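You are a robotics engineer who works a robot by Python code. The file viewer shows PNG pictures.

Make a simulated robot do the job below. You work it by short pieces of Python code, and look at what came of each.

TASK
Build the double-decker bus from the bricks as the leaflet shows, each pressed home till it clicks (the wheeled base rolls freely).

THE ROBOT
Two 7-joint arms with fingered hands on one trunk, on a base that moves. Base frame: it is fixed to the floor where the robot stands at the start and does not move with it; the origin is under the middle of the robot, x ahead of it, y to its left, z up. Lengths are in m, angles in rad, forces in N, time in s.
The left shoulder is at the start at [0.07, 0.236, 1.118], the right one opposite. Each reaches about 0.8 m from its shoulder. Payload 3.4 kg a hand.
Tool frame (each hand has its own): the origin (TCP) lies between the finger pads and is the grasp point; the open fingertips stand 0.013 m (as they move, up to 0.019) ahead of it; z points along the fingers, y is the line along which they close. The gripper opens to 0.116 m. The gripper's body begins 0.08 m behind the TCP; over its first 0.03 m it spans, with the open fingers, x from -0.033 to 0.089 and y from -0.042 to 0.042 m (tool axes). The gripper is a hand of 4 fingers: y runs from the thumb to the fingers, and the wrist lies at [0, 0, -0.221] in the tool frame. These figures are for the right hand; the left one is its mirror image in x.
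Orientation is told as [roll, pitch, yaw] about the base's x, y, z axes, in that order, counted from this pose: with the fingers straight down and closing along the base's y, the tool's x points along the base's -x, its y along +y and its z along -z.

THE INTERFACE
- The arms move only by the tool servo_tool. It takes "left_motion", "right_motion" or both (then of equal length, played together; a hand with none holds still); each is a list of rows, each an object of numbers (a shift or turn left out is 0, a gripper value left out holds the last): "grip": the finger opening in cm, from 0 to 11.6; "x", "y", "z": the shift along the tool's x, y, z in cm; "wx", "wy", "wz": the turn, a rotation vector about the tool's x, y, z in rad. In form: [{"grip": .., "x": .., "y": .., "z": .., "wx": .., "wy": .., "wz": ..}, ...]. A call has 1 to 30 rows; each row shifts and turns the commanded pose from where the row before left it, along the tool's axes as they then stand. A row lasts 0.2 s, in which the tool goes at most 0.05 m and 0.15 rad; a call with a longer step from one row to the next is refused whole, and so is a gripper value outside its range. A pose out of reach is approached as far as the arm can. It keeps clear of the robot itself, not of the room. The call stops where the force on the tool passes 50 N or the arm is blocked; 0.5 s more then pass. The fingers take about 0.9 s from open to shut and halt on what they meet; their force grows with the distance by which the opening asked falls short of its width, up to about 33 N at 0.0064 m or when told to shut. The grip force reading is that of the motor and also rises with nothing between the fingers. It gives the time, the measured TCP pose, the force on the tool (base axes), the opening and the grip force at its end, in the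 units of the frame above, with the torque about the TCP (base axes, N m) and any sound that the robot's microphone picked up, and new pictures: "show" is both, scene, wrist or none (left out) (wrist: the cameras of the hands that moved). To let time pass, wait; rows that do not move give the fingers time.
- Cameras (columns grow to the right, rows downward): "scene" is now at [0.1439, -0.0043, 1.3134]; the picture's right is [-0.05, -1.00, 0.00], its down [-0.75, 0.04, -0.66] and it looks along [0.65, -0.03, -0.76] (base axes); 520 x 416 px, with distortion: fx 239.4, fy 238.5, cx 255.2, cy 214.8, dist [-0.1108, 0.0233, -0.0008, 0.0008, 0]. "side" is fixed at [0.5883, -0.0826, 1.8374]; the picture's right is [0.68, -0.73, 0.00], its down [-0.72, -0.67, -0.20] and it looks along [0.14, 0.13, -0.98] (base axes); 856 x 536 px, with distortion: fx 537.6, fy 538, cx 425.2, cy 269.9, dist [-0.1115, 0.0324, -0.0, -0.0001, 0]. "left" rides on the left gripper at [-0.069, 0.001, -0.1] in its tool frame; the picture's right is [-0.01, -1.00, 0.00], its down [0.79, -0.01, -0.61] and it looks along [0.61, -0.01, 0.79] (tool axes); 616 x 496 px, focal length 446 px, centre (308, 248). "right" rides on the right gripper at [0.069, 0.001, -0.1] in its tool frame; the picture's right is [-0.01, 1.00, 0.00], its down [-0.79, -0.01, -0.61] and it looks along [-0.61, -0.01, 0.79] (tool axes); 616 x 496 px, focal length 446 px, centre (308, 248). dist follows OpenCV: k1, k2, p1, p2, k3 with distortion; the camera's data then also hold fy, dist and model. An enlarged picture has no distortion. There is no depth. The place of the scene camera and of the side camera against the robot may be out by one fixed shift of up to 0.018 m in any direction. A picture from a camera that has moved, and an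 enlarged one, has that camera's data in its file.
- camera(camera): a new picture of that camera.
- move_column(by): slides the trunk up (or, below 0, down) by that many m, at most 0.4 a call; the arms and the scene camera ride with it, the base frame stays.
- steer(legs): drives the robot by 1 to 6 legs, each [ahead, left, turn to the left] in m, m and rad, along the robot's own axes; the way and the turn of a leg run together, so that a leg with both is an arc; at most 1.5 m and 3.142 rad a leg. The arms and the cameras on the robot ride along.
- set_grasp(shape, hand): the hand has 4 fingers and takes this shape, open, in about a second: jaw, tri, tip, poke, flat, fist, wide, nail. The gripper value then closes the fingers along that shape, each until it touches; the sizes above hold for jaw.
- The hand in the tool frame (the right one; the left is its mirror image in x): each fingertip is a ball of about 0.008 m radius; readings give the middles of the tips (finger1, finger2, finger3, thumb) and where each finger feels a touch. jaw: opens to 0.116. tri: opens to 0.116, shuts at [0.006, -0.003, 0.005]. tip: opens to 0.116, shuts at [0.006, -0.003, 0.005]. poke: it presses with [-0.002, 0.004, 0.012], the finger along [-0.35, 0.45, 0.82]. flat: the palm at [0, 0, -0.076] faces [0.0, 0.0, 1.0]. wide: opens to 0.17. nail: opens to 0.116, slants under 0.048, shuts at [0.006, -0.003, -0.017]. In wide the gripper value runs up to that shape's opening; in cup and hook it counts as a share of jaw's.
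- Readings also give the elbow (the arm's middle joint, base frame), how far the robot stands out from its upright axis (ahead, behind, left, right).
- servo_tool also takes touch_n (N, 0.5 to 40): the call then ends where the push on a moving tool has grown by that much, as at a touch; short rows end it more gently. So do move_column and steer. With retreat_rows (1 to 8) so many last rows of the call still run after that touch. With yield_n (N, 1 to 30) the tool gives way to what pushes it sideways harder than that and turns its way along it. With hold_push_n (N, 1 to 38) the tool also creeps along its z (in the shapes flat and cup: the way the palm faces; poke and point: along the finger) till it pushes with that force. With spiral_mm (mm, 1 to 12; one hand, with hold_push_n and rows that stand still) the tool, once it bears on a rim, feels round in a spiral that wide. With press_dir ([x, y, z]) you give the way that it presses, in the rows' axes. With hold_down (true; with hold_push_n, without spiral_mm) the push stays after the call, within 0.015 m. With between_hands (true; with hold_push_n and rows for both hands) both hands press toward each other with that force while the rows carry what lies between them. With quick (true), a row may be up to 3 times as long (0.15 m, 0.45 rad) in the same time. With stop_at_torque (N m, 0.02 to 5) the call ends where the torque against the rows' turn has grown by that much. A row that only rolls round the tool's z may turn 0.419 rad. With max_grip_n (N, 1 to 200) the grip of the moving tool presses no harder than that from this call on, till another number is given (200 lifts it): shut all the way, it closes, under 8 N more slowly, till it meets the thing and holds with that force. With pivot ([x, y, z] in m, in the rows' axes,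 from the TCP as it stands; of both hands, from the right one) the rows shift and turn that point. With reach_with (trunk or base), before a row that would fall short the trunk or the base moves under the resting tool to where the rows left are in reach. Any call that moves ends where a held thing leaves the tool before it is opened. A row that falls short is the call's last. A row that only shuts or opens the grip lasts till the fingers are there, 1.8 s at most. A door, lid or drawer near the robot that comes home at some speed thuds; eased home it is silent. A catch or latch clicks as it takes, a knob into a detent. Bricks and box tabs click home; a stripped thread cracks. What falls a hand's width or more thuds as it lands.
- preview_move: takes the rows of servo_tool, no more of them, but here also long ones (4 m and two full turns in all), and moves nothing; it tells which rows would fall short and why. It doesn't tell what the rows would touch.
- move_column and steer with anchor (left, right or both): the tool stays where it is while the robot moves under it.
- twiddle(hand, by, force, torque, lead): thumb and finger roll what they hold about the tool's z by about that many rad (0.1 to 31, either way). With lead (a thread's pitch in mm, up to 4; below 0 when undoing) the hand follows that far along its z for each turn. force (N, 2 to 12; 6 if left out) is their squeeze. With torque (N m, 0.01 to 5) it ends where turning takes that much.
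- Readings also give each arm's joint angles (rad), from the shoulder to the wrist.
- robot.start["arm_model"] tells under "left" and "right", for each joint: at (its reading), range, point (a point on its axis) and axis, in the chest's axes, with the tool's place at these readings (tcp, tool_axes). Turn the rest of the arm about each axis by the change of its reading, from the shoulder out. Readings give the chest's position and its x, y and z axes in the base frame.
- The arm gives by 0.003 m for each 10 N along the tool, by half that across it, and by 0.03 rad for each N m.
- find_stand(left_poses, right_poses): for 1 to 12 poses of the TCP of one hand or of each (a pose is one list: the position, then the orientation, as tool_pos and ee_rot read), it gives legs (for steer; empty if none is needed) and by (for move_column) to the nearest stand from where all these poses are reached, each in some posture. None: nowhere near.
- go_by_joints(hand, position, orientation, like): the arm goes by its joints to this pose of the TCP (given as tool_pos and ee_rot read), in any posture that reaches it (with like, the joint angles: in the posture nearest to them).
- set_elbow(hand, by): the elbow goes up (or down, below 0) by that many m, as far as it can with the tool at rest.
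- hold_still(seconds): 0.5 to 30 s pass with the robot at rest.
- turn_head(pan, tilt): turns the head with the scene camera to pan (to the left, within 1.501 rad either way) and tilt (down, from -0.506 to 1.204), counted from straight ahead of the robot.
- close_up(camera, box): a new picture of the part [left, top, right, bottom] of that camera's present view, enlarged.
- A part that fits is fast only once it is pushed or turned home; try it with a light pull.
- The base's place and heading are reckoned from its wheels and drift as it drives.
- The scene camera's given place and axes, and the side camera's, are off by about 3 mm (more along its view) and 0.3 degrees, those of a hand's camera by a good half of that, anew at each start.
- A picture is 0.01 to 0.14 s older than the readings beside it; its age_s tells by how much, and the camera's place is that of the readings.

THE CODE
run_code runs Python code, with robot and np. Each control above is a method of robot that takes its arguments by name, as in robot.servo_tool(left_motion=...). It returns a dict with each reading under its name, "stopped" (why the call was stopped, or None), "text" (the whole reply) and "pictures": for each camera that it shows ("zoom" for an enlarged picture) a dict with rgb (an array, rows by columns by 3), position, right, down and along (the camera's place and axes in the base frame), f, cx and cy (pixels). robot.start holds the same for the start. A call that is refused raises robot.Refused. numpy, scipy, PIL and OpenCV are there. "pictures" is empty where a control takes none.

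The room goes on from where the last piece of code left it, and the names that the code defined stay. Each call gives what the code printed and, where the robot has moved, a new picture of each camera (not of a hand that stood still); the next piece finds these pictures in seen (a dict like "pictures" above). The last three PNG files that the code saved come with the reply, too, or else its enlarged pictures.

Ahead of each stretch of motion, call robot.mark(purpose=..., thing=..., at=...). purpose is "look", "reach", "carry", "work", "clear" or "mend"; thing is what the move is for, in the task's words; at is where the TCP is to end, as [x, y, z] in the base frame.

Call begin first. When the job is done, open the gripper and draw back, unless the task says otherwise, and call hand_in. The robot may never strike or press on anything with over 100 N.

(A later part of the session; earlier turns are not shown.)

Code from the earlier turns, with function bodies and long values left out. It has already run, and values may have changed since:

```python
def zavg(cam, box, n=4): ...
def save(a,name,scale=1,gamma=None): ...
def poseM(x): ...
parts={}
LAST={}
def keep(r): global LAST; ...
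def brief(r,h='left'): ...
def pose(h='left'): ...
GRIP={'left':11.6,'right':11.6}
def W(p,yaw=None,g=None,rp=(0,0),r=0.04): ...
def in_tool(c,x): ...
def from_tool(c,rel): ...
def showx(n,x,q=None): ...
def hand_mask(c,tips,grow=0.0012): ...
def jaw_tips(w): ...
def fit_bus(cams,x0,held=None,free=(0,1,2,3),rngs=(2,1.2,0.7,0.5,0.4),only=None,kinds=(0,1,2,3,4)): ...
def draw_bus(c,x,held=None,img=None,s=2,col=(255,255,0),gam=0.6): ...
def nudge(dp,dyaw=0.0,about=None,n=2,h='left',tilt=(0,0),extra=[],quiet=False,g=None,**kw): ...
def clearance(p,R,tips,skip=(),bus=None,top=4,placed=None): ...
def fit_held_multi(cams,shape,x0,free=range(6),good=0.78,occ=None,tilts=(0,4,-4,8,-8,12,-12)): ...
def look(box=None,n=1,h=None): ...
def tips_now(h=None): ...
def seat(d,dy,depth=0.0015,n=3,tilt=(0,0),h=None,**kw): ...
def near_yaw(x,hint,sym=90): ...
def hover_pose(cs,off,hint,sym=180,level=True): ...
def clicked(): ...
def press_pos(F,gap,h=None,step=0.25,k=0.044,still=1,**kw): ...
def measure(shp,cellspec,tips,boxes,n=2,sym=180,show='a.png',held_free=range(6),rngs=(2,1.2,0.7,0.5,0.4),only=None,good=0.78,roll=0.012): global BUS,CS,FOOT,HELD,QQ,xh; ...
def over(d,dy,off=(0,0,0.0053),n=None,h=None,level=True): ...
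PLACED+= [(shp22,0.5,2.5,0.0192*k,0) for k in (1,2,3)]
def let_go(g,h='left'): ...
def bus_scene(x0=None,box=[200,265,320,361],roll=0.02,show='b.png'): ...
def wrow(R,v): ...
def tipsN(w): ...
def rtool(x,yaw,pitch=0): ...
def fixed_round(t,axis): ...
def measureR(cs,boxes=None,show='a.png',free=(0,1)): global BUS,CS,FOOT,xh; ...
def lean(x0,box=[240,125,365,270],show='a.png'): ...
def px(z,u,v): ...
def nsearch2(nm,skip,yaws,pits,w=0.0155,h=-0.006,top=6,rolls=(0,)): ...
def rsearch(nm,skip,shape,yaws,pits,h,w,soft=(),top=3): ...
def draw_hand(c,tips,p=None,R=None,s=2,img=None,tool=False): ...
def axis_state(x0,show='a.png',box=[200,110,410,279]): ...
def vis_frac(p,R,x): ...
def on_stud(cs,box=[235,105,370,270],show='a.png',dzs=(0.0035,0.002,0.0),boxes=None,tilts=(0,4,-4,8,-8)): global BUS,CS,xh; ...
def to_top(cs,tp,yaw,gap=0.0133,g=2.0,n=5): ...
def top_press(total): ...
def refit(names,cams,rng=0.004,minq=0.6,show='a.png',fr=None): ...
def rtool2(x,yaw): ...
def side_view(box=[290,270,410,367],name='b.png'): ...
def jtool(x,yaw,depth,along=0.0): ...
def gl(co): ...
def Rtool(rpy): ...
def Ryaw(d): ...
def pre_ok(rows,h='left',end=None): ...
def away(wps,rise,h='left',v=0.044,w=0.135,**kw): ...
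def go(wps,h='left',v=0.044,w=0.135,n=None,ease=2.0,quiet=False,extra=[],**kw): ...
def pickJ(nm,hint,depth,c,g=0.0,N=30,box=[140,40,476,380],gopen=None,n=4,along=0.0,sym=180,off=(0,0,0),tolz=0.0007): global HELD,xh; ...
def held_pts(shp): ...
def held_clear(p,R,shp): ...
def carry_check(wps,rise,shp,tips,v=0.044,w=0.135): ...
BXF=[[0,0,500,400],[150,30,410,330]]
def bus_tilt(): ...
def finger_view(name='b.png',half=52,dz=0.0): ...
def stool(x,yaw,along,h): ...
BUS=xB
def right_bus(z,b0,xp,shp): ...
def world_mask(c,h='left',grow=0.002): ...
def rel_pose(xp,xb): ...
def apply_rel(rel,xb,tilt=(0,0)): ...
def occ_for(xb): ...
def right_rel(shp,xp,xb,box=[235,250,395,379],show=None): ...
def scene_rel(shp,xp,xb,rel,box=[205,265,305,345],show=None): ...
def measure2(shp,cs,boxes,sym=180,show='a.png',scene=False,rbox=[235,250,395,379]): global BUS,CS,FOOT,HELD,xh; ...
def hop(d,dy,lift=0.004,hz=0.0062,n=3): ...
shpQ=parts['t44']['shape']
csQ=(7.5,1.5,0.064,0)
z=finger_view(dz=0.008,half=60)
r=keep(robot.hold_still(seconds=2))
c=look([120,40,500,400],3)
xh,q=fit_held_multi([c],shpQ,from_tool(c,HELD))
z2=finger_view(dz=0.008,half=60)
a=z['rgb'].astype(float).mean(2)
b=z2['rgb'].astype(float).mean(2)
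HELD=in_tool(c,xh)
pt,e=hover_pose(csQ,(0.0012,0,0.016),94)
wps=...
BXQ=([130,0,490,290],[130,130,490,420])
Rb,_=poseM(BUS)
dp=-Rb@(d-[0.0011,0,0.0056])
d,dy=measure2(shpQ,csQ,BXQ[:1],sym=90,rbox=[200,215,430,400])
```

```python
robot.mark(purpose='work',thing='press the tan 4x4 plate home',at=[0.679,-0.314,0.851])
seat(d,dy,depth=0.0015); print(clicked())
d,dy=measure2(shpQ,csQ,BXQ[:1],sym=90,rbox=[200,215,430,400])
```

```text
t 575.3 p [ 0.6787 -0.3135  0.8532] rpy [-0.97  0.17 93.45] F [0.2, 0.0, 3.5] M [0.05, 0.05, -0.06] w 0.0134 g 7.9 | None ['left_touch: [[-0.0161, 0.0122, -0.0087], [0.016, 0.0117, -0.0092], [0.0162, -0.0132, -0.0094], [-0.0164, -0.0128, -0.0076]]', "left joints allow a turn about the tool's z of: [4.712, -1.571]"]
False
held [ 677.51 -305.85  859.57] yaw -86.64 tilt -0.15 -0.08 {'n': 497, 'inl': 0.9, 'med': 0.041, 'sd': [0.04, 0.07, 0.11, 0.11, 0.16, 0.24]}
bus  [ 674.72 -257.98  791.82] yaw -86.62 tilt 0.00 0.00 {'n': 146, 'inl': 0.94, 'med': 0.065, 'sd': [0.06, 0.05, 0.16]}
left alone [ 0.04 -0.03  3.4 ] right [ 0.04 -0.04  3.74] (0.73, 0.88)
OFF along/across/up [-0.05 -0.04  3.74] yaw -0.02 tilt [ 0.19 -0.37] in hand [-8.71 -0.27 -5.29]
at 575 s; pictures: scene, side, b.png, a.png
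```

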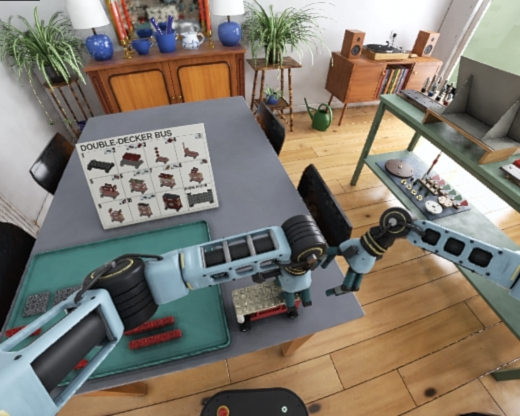

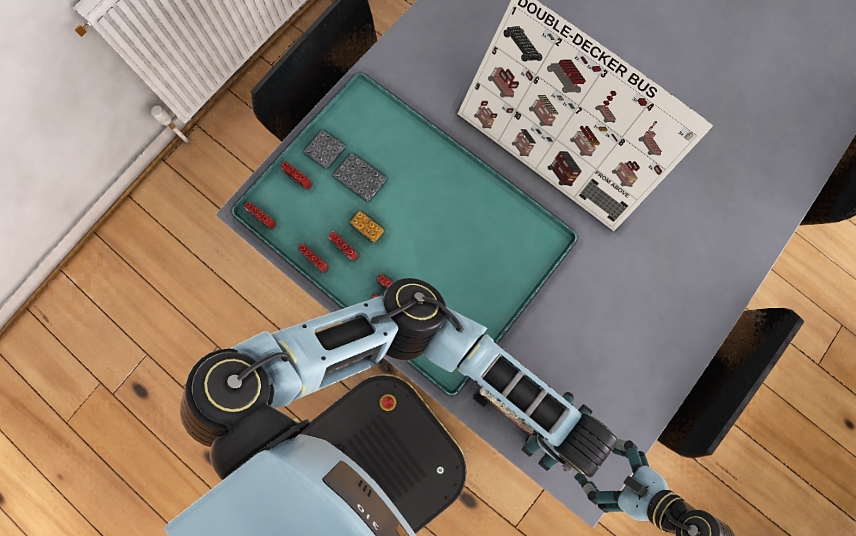

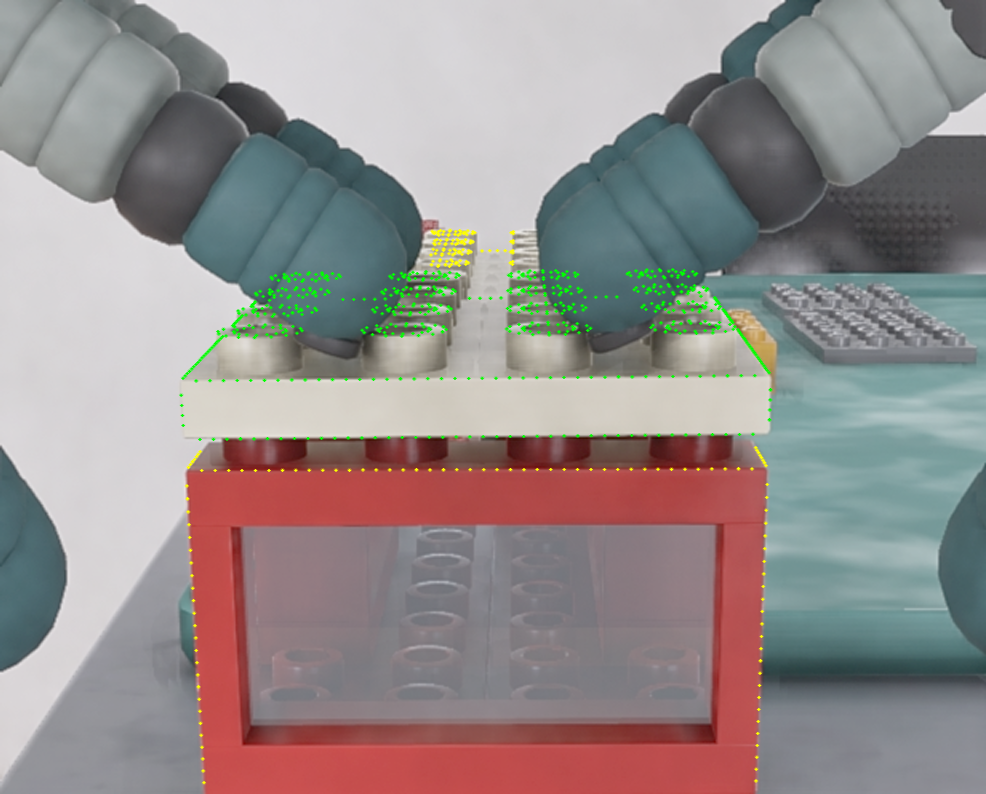

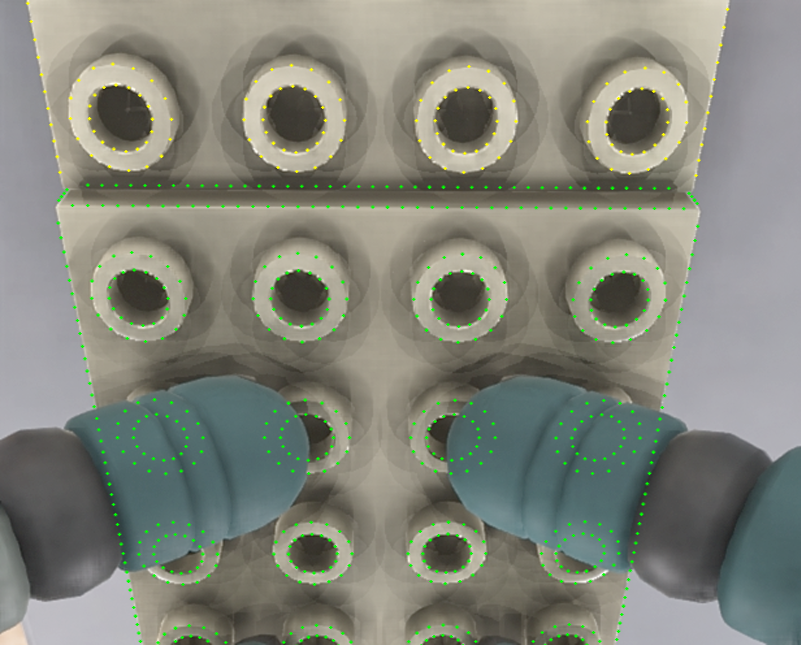

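```python
TB=np.radians([-0.27,-0.03])
ck=press_pos(19,0.0036+0.001); print(ck,tips_now())
d,dy=measure2(shpQ,csQ,BXQ[:1],sym=90,rbox=[200,215,430,400])
```

```text
t 576.6 p [ 0.6796 -0.315   0.8483] rpy [-1.26  0.17 93.39] F [0.9, -0.5, 21.6] M [0.14, 0.01, -0.01] w 0.0159 g 8.2 | None ['left_touch: [[-0.0164, 0.0117, -0.0102], [0.0154, 0.0122, -0.0097], [0.0163, -0.0123, -0.0099], [-0.0171, -0.0116, -0.0101]]', "left joints allow a turn about the tool's z of: [4.712, -1.571]", 'heard: click']
True [[-0.0188, 0.0148, -0.0188], [0.0191, 0.015, -0.0186], [0.0184, -0.0152, -0.0175], [-0.0191, -0.0151, -0.0178]]
held [ 678.16 -306.88  856.36] yaw -86.63 tilt -0.07 0.09 {'n': 450, 'inl': 0.92, 'med': 0.05, 'sd': [0.05, 0.09, 0.13, 0.13, 0.19, 0.28]}
bus  [ 675.31 -258.62  793.03] yaw -86.55 tilt 0.00 0.00 {'n': 144, 'inl': 0.89, 'med': 0.07, 'sd': [0.06, 0.05, 0.16]}
left alone [ 0.21 -0.04 -0.18] right [ 0.22  0.01 -0.67] (0.57, 0.85)
OFF along/across/up [ 0.34 -0.02 -0.67] yaw -0.08 tilt [0.2  0.12] in hand [-8.57 -0.09 -6.75]
at 577 s; pictures: scene, left, side, b.png, a.png
```

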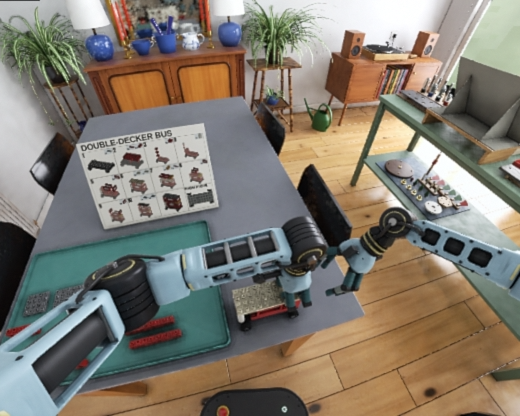

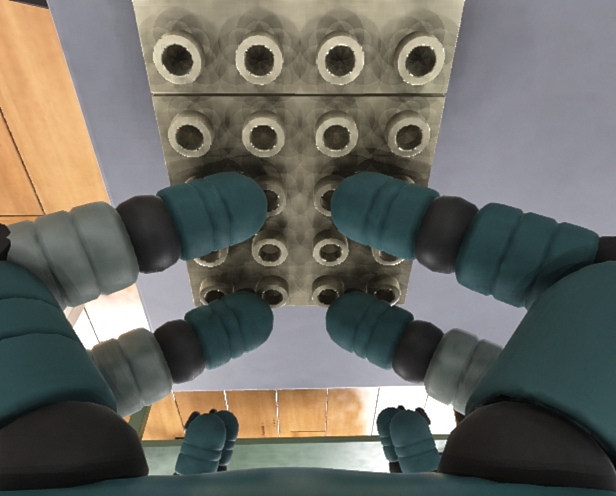

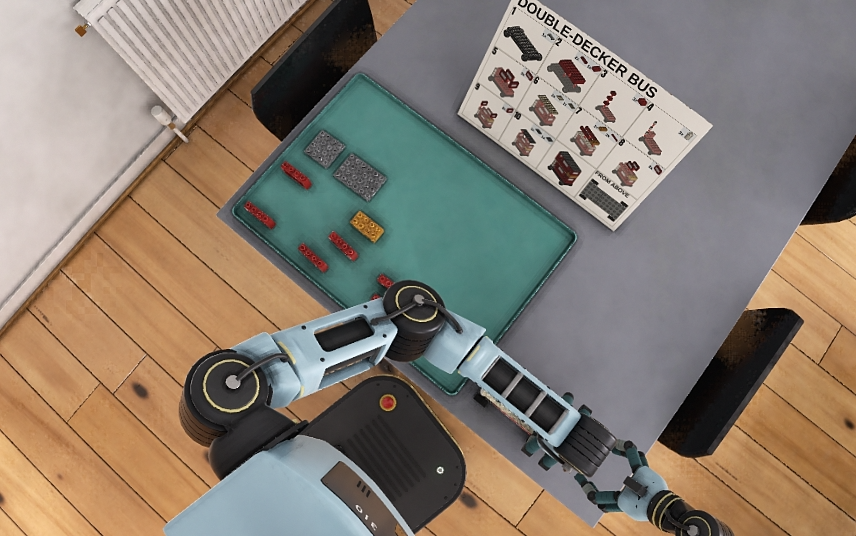

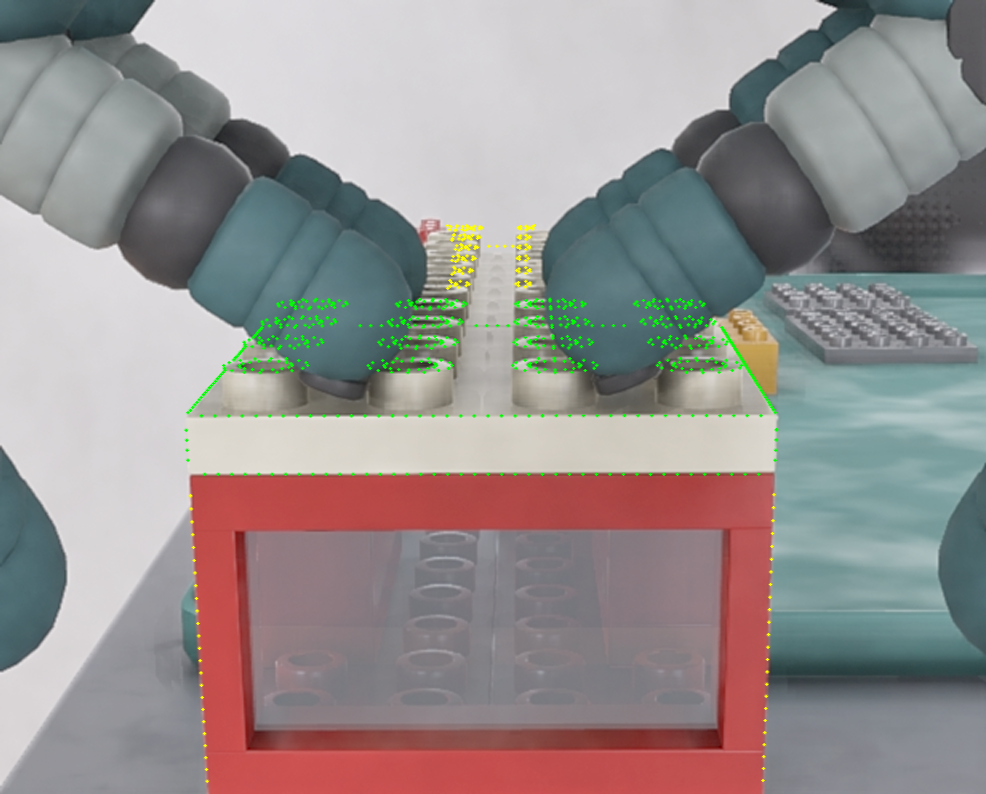

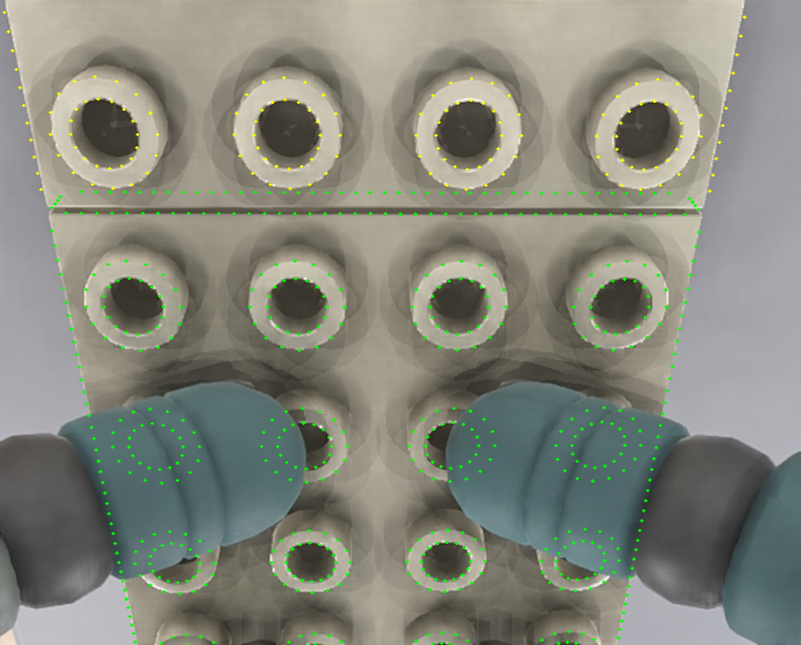

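```python
PLACED.append((shpQ,)+csQ); BUS[2]=0.7918
robot.mark(purpose='clear',thing='tan 4x4 plate',at=[0.679,-0.314,0.853])
r=let_go(1.9)
x=parts['y24']['x']; yw=near_yaw(x,94,180); print(yw)
for g in (0.040,0.044):
    p,R=jtool(x,yw,0.004); print(g,clearance(p,R,jaw_tips(g),top=3))
for nm in ('l8A','l8B'):
    x=parts[nm]['x']
    for dep in (0.003,0.004):
        for g in (0.020,0.022):
            p,R=jtool(x,near_yaw(x,94,180),dep); print(nm,dep,g,clearance(p,R,jaw_tips(g),top=3))
```

```text
t 577.9 p [ 0.6788 -0.3143  0.8501] rpy [-1.09  0.11 93.51] F [0.2, -1.2, -0.2] M [0.0, 0.04, 0.03] w 0.0181 g 0.0 | None ['left_mean force: [0.93, 0.05, 0.74]', "left joints allow a turn about the tool's z of: [4.712, -1.571]"]
   rows 4 tips [[-0.0185, 0.0168, -0.0176], [0.0189, 0.0165, -0.0182], [0.0194, -0.0158, -0.0186], [-0.0188, -0.0169, -0.0187]] touch None
93.73747354502603
0.04 [(2.9, 'wC', 0), (4.0, 'y24', 0), (16.7, 'g46', 3)]
0.044 [(2.0, 'wC', 0), (6.0, 'y24', 0), (15.5, 'g46', 3)]
l8A 0.003 0.02 [(-0.8, 'l8B', 0), (2.0, 'l8A', 0), (93.7, 'y24', 3)]
l8A 0.003 0.022 [(-1.5, 'l8B', 0), (3.0, 'l8A', 0), (93.6, 'y24', 3)]
l8A 0.004 0.02 [(-1.3, 'l8B', 0), (2.0, 'l8A', 0), (93.6, 'y24', 3)]
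l8A 0.004 0.022 [(-2.1, 'l8B', 0), (3.0, 'l8A', 0), (93.5, 'y24', 3)]
l8B 0.003 0.02 [(-0.7, 'l8A', 3), (2.0, 'l8B', 0), (113.8, 'wC', 3)]
l8B 0.003 0.022 [(-1.4, 'l8A', 3), (3.0, 'l8B', 0), (113.8, 'wC', 3)]
l8B 0.004 0.02 [(-1.2, 'l8A', 3), (2.0, 'l8B', 0), (113.6, 'wC', 3)]
l8B 0.004 0.022 [(-2.0, 'l8A', 3), (3.0, 'l8B', 0), (113.6, 'wC', 3)]
at 578 s; pictures: scene, side
```

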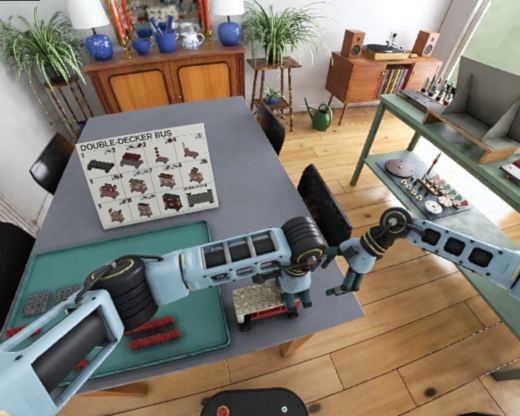

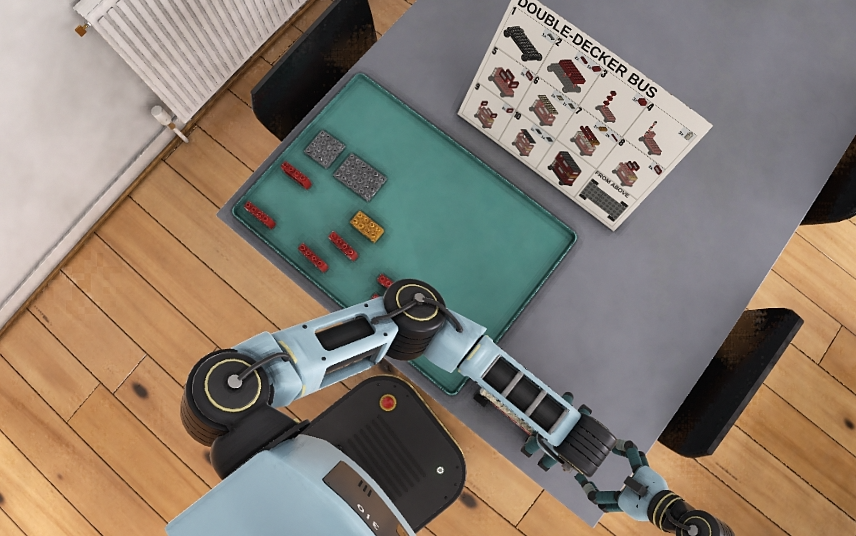

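```python
p,R=pose('left')
r=keep(robot.servo_tool(left_motion=[wrow(R,v) for v in ([0,0,0.003],[0,0,0.008],[0,0.003,0.015],[0,0.010,0.014])])); brief(r)
r=keep(robot.set_grasp(shape='jaw',hand='left')); GRIP['left']=11.6
xs=bus_scene(show=None)
shpY=parts['y24']['shape']; x=parts['y24']['x']; yw=near_yaw(x,94,180)
pg,Rg=jtool(x,yw,0.0035)
robot.mark(purpose='reach',thing='yellow 2x4 brick',at=list(map(float,pg)))
wps=[W([0.70,-0.12,0.895],yaw=yw,g=7.0,r=0.06),W(pg+[0.001,-0.04,0.06],yaw=yw,g=4.0,r=0.04),W(pg+[0.001,0,0.036],yaw=yw,g=4.0)]
carry_check(wps,0.0,None,jaw_tips(0.05))
go(wps); print(tips_now())
cz=look([20,0,460,352],3); cz['mask']=hand_mask(cz,tips_now()); refit(['y24','wC'],[cz],fr=(0,1,2,3))
```

```text
t 579.2 p [ 0.68   -0.3     0.8906] rpy [-1.03  0.17 93.62] F [-0.5, 0.3, 0.0] M [-0.02, 0.01, 0.0] w 0.0194 g 0.1 | None ["left joints allow a turn about the tool's z of: [4.712, -1.571]"]
bus scene [ 674.37 -244.68  788.5 ] yaw -86.78 tilt 0.00 0.00 {'n': 1634, 'inl': 0.52, 'med': 0.145, 'sd': [0.02, 0.02, 0.02]}
rows 14 part [] hand [(17.3, 'bus14', 0), (17.4, 'bus13', 0), (18.4, 'wC', 13), (57.0, 'l8A', 10)]
t 584.1 p [0.7328 0.2069 0.8202] rpy [ 1.100e-01 -6.000e-02  9.385e+01] F [-0.2, -0.8, -0.1] M [0.03, 0.0, -0.01] w 0.0398 g 0.0 | None ["left joints allow a turn about the tool's z of: [3.491, -2.269]"]
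   err mm [-0.36 -0.33 -0.8 ] rows 14
[[-0.0194, 0.0284, 0.0053], [0.0188, 0.028, 0.0036], [0.0189, -0.0286, 0.0049], [-0.0189, -0.0283, 0.0046]]
y24 [732.92 209.1  783.6 ] yaw -86.18 tilt 0.00 0.00 {'n': 545, 'inl': 0.96, 'med': 0.056, 'sd': [0.03, 0.07, 0.15, 0.08]}
    moved [0.8 1.9 0.1]
wC [669.43 212.91 802.22] yaw -89.58 tilt 0.00 0.00 {'n': 225, 'inl': 0.91, 'med': 0.074, 'sd': [0.21, 0.13, 0.39, 0.24]}
    moved [ 1.3  1.3 -0.5]
at 584 s; pictures: scene, left, side, a.png
```

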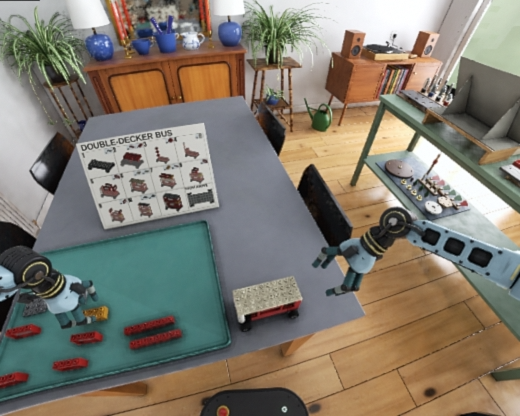

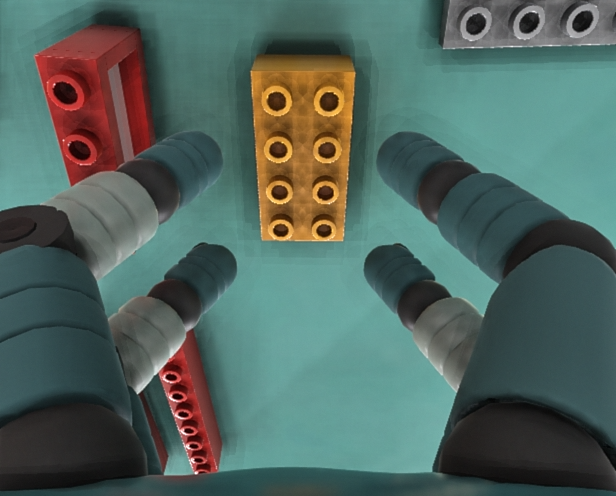

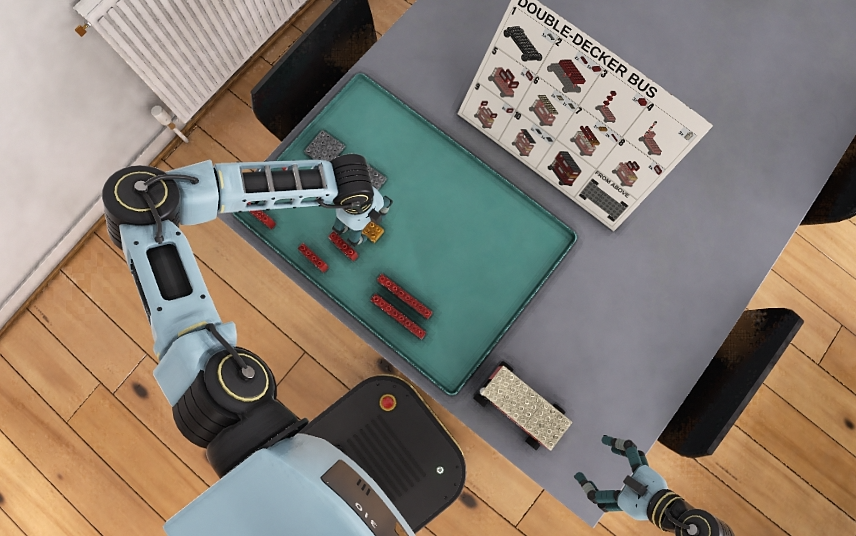

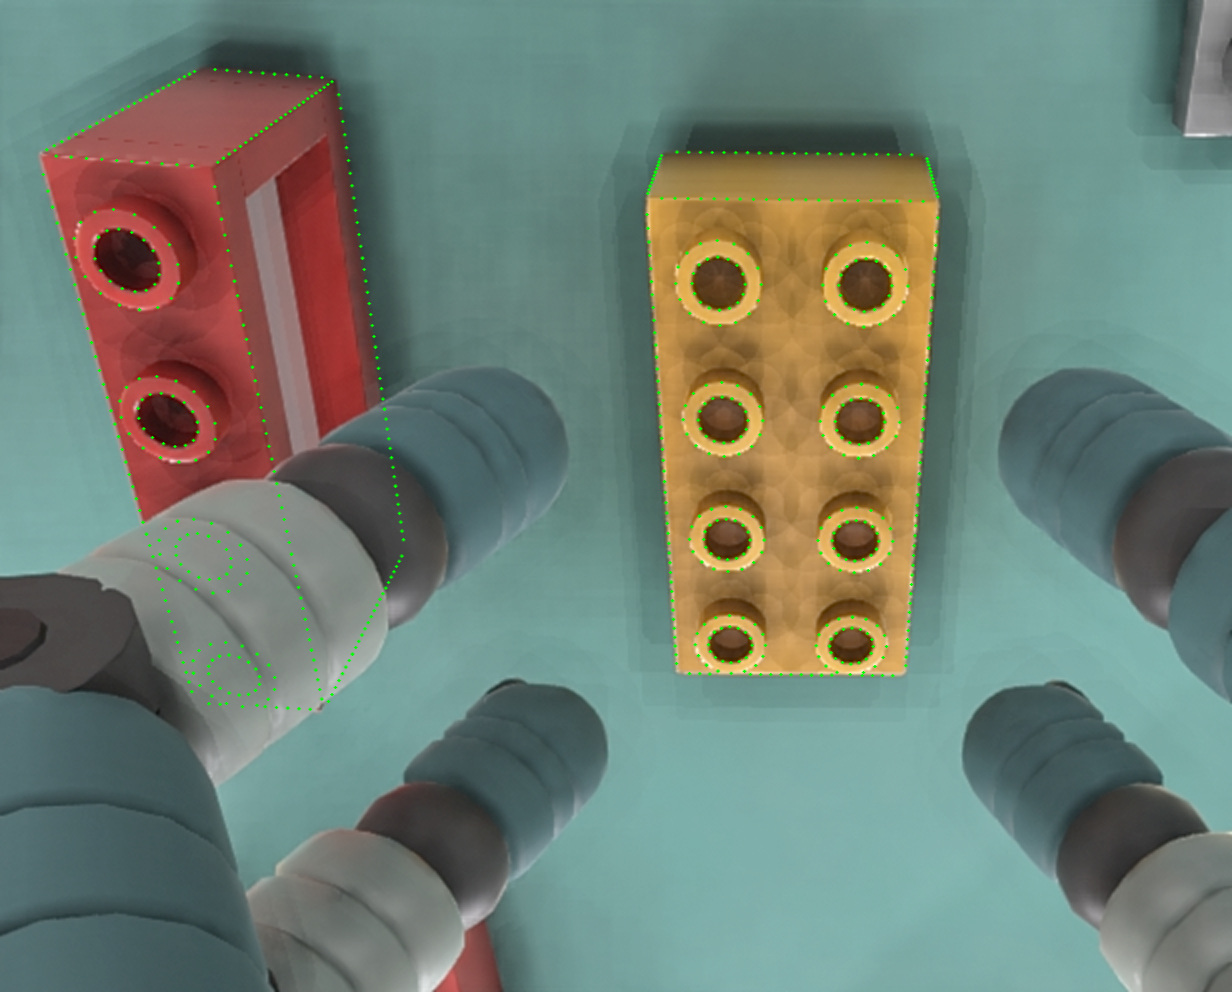

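```python
def bus_scene2(box=[215,255,325,343],span=0.02,show='b.png',mask=False):
    z=zavg('scene',box,3); z['position']=np.array(z['position'])+[0.0074,-0.0056,-0.0005]; res=[]
    if mask: z['mask']=world_mask(z,grow=0.005)
    for a in np.arange(-span,span+1e-6,0.004):
        b=BUS.copy(); b[2]=0.7885; b[:3]+=poseM(b)[0][:,0]*a+[0,-0.0035,0]
        x,q=fit_bus([z],b,None,free=(0,1,3),rngs=(2.5,1.5,1.0,0.7)); res.append((q['inl'],x,q))
    res.sort(key=lambda r:-r[0]); seen_=[]
    for s,x,q in res:
        if all(np.linalg.norm(x[:2]-y[:2])>0.003 for y in seen_) and len(seen_)<3: showx('bus scene',x,q); seen_.append(x)
    if show: save(draw_bus(z,res[0][1],s=1.8),show)
    return res[0][1]
xs=bus_scene2()
x=parts['y24']['x']; p,R=jtool(x,near_yaw(x,94,180),0.0035); print(clearance(p+[0.001,0,0],R,jaw_tips(0.040),top=3))
pickJ('y24',94,0.0035,cz,off=(0.0009,0,0))
```

```text
bus scene [ 675.24 -260.61  788.5 ] yaw -86.80 tilt 0.00 0.00 {'n': 1979, 'inl': 0.69, 'med': 0.128, 'sd': [0.01, 0.02, 0.02]}
bus scene [ 674.34 -244.7   788.5 ] yaw -86.79 tilt 0.00 0.00 {'n': 1757, 'inl': 0.65, 'med': 0.12, 'sd': [0.01, 0.02, 0.02]}
bus scene [ 676.13 -276.6   788.5 ] yaw -86.81 tilt 0.00 0.00 {'n': 1703, 'inl': 0.6, 'med': 0.123, 'sd': [0.02, 0.02, 0.02]}
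[(3.0, 'y24', 0), (3.9, 'wC', 0), (14.6, 'g46', 3)]
move [  1.1   1.8 -34.5] [-0.12 -0.13 -0.05]
t 585.2 p [0.7333 0.2085 0.7857] rpy [-0.23  0.11 93.51] F [-0.1, 1.2, -0.1] M [-0.01, -0.02, 0.02] w 0.0398 g 0.0 | None ["left joints allow a turn about the tool's z of: [3.491, -2.269]"]
y24 [732.17 208.77 783.98] yaw -86.10 tilt 0.00 0.00 {'n': 544, 'inl': 0.98, 'med': 0.049, 'sd': [0.03, 0.08, 0.12, 0.07]}
left to go (tool) [-0.46  0.52 -0.54]
t 586.4 p [0.7332 0.2086 0.7858] rpy [-0.34  0.11 93.51] F [0.0, -0.1, -0.3] M [0.01, 0.03, 0.01] w 0.0273 g 29.8 | None ['left_mean force: [0.11, 0.02, 0.19]', 'left_touch: [[-0.0184, 0.0175, 0.0048], [0.0196, 0.0168, 0.0037], [0.0189, -0.0135, 0.0041], [-0.0188, -0.0142, 0.0036]]', "left joints allow a turn about the tool's z of: [3.491, -2.269]"]
[[-0.0187, 0.0219, 0.0047], [0.0188, 0.0216, 0.0044], [0.0192, -0.0186, 0.0041], [-0.0187, -0.0177, 0.0029]]
held [731.64 208.59 785.05] yaw -85.97 tilt 0.70 -1.29 {'n': 444, 'inl': 0.98, 'med': 0.038, 'sd': [0.03, 0.08, 0.12, 0.09, 0.13, 0.25]}
in hand [-0.33  1.88 -0.12] [ 0.011  0.02  -1.   ]
at 586 s; pictures: scene, left, side, b.png, a.png
```

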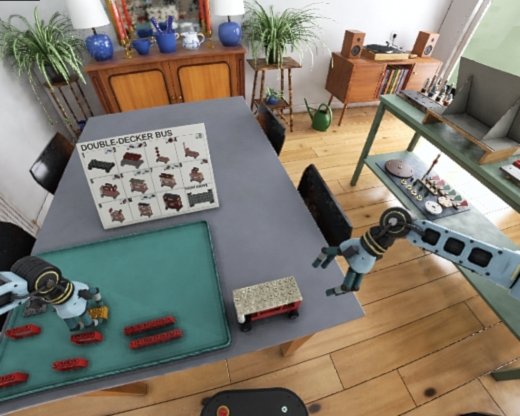

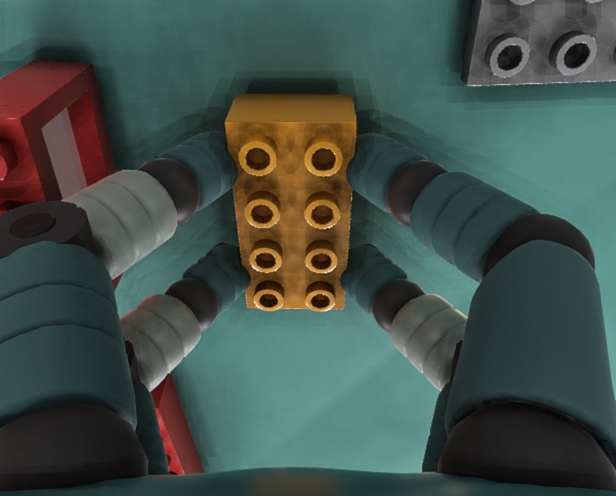

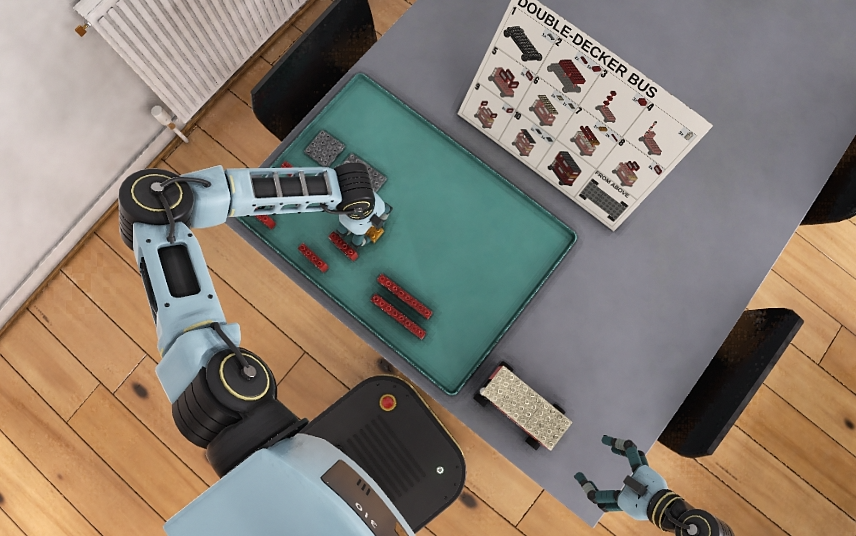

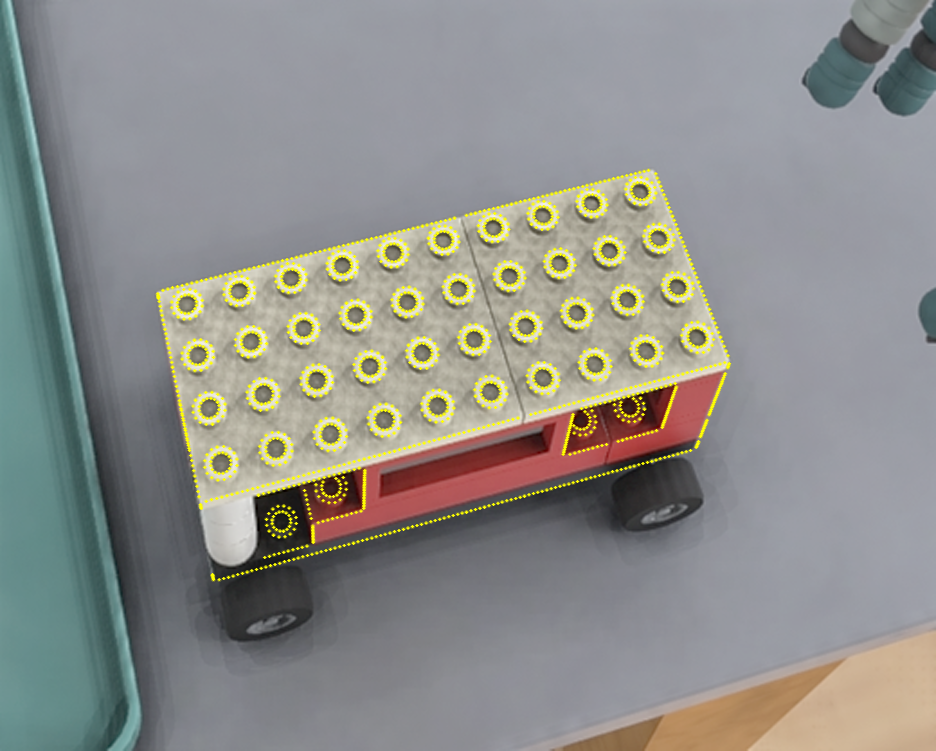

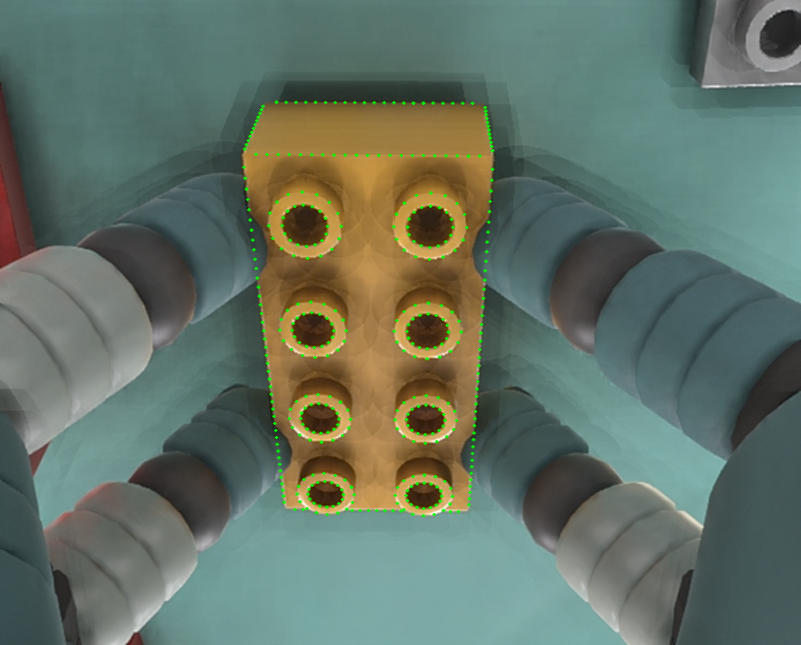

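```python
csY=(8.5,1.5,0.0832,1); BUS[:3]=[0.6752,-0.2577,0.7918]; BUS[3]=np.radians(-86.7)
pt,e=hover_pose(csY,(0,0,0.012),4); print(pt,e)
robot.mark(purpose='carry',thing='yellow 2x4 brick',at=list(map(float,pt)))
wps=[W([0.735,0.13,0.85],yaw=85,r=0.05),W([0.69,-0.17,0.905],yaw=15,r=0.06),W(pt+[0,0.02,0.008],yaw=e[2],rp=e[:2],r=0.02),W(pt,yaw=e[2],rp=e[:2])]
carry_check(wps,0.03,shpY,tips_now())
away(wps,0.03); print(tips_now(),BXF)
d,dy=measure(shpY,csY,tips_now(),BXF)
z=side_view([190,190,440,392])
```

```text
[ 0.67863856 -0.32348403  0.88684349] [1.12391112 0.64446101 2.75132024]
rows 17 part [(7.9, 'bus14', 16), (17.3, 'bus13', 14), (36.7, 'wC', 0), (53.1, 'l8A', 3)] hand [(14.6, 'bus14', 16), (23.9, 'bus13', 14), (24.7, 'wC', 0), (57.8, 'l8A', 3)]
t 591.9 p [ 0.6821 -0.3246  0.8879] rpy [1.2  0.74 3.15] F [-0.3, 0.4, 0.0] M [-0.01, 0.01, -0.01] w 0.0274 g 30.1 | None ['left_touch: [[-0.0187, 0.0182, 0.0038], [0.0193, 0.0172, 0.0037], [0.0187, -0.0139, 0.0041], [-0.019, -0.0131, 0.0036]]', "left joints allow a turn about the tool's z of: [2.967, -3.142]"]
   err mm [ 3.46 -1.12  1.06] rows 21
[[-0.0187, 0.0219, 0.0047], [0.0188, 0.0216, 0.0044], [0.0192, -0.0186, 0.0041], [-0.0187, -0.0177, 0.0029]] [[0, 0, 500, 400], [150, 30, 410, 330]]
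held [ 681.06 -324.04  886.6 ] yaw -176.27 tilt 0.31 0.14 {'n': 872, 'inl': 0.92, 'med': 0.051, 'sd': [0.06, 0.03, 0.1, 0.08, 0.2, 0.11]}
bus  [ 675.33 -259.03  791.57] yaw -86.80 tilt 0.00 0.00 {'n': 1005, 'inl': 0.87, 'med': 0.075, 'sd': [0.04, 0.03, 0.08, 0.04]}
FOOT off along/across/up [ 1.12  2.05 11.84] yaw 0.52 in hand [-0.3   1.56  0.16]
at 592 s; pictures: scene, left, side, a.png, b.png
```

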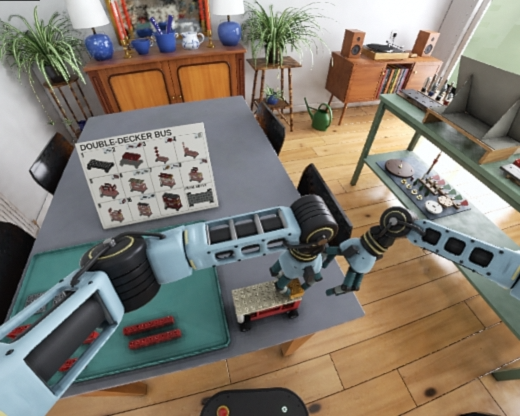

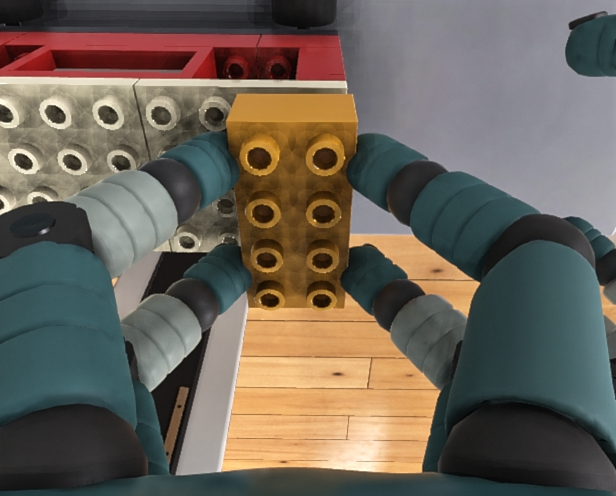

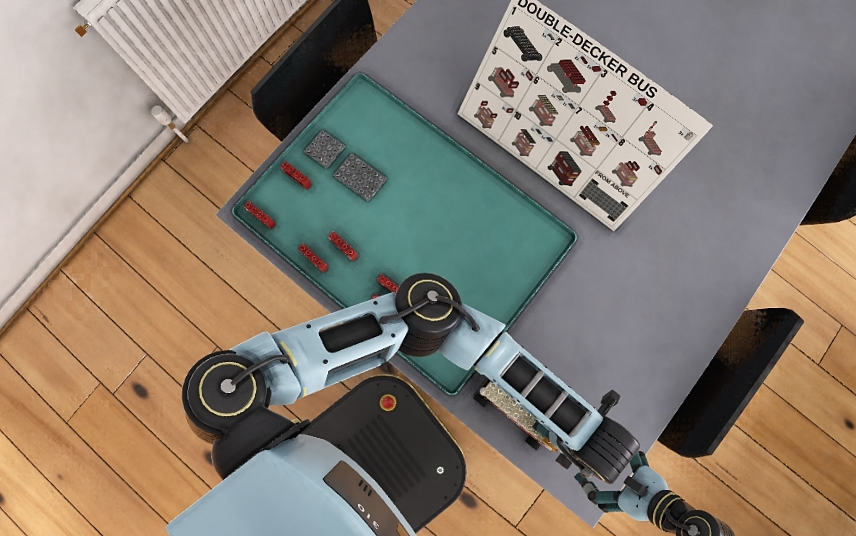

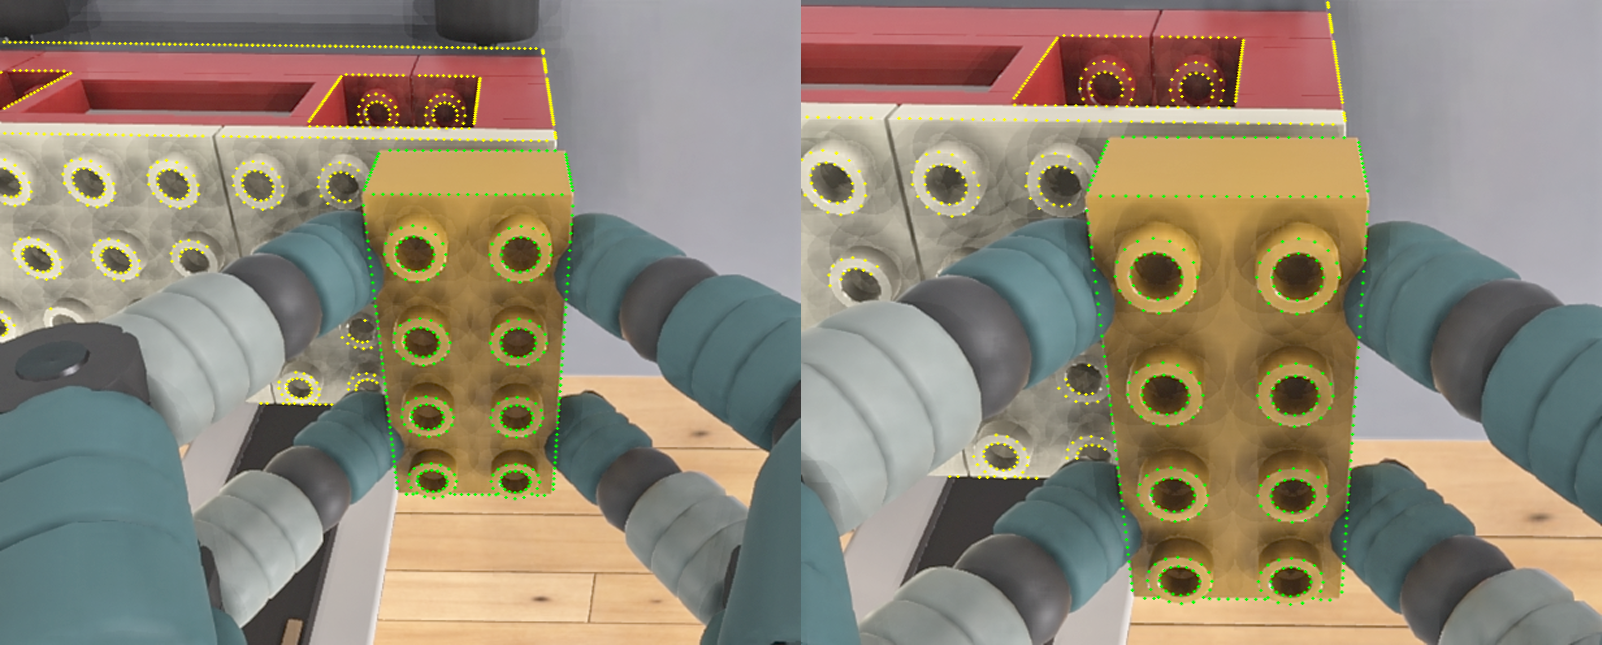

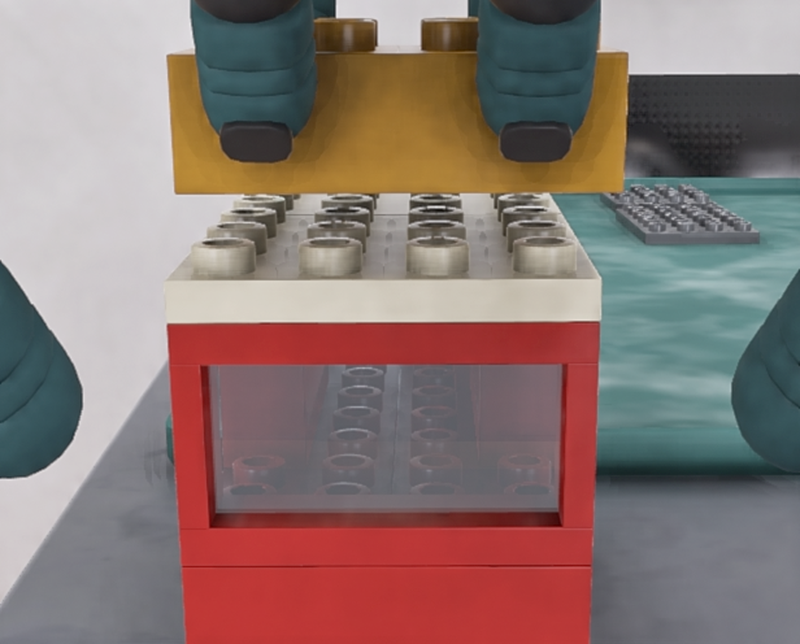

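```python
over(d,dy,(0,0,0.0055)); d,dy=measure(shpY,csY,tips_now(),BXF)
if np.abs(d[:2]).max()<0.0012:
    robot.mark(purpose='work',thing='press the yellow 2x4 brick home',at=list(map(float,pose('left')[0]-[0,0,d[2]])))
    seat(d,dy,depth=0.0015); d,dy=measure(shpY,csY,tips_now(),BXF); x6=bus_tilt()
z=side_view([190,190,440,392])
```

```text
t 592.7 p [ 0.6787 -0.3232  0.8817] rpy [1.09 0.8  2.64] F [0.0, -1.0, -0.5] M [0.01, -0.02, 0.02] w 0.0273 g 30.4 | None ['left_touch: [[-0.0188, 0.0168, 0.0045], [0.0184, 0.0166, 0.0044], [0.0186, -0.0142, 0.004], [-0.0195, -0.0141, 0.0041]]', "left joints allow a turn about the tool's z of: [2.967, -3.142]"]
held [ 678.91 -321.94  880.59] yaw -176.77 tilt 0.44 0.19 {'n': 882, 'inl': 0.93, 'med': 0.052, 'sd': [0.06, 0.03, 0.1, 0.08, 0.21, 0.11]}
bus  [ 675.52 -258.57  791.98] yaw -86.80 tilt 0.00 0.00 {'n': 946, 'inl': 0.87, 'med': 0.077, 'sd': [0.04, 0.03, 0.08, 0.04]}
FOOT off along/across/up [-0.69 -0.21  5.42] yaw 0.04 in hand [-0.33  1.52  0.15]
t 593.9 p [ 0.6785 -0.3244  0.8795] rpy [1.09 0.8  2.64] F [-1.0, 0.7, 2.0] M [-0.01, 0.0, -0.02] w 0.0273 g 29.6 | None ['left_touch: [[-0.0191, 0.017, 0.0039], [0.0186, 0.0168, 0.0041], [0.0196, -0.014, 0.0043], [-0.0188, -0.0143, 0.0043]]', "left joints allow a turn about the tool's z of: [2.967, -3.142]"]
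held [ 679.03 -322.68  878.03] yaw -176.83 tilt 0.89 0.50 {'n': 882, 'inl': 0.92, 'med': 0.047, 'sd': [0.06, 0.02, 0.09, 0.08, 0.2, 0.1]}
bus  [ 675.42 -258.42  791.64] yaw -86.72 tilt 0.00 0.00 {'n': 897, 'inl': 0.86, 'med': 0.084, 'sd': [0.04, 0.04, 0.08, 0.04]}
FOOT off along/across/up [ 0.06 -0.22  3.2 ] yaw -0.12 in hand [-0.38  1.32  0.  ]
bus 6dof [ 675.52 -258.29  791.64] yaw -86.77 tilt 0.13 -0.11 {'n': 1307, 'inl': 0.68, 'med': 0.085, 'sd': [0.05, 0.07, 0.1, 0.05, 0.07, 0.04]}
at 594 s; pictures: scene, left, side, a.png, b.png
```

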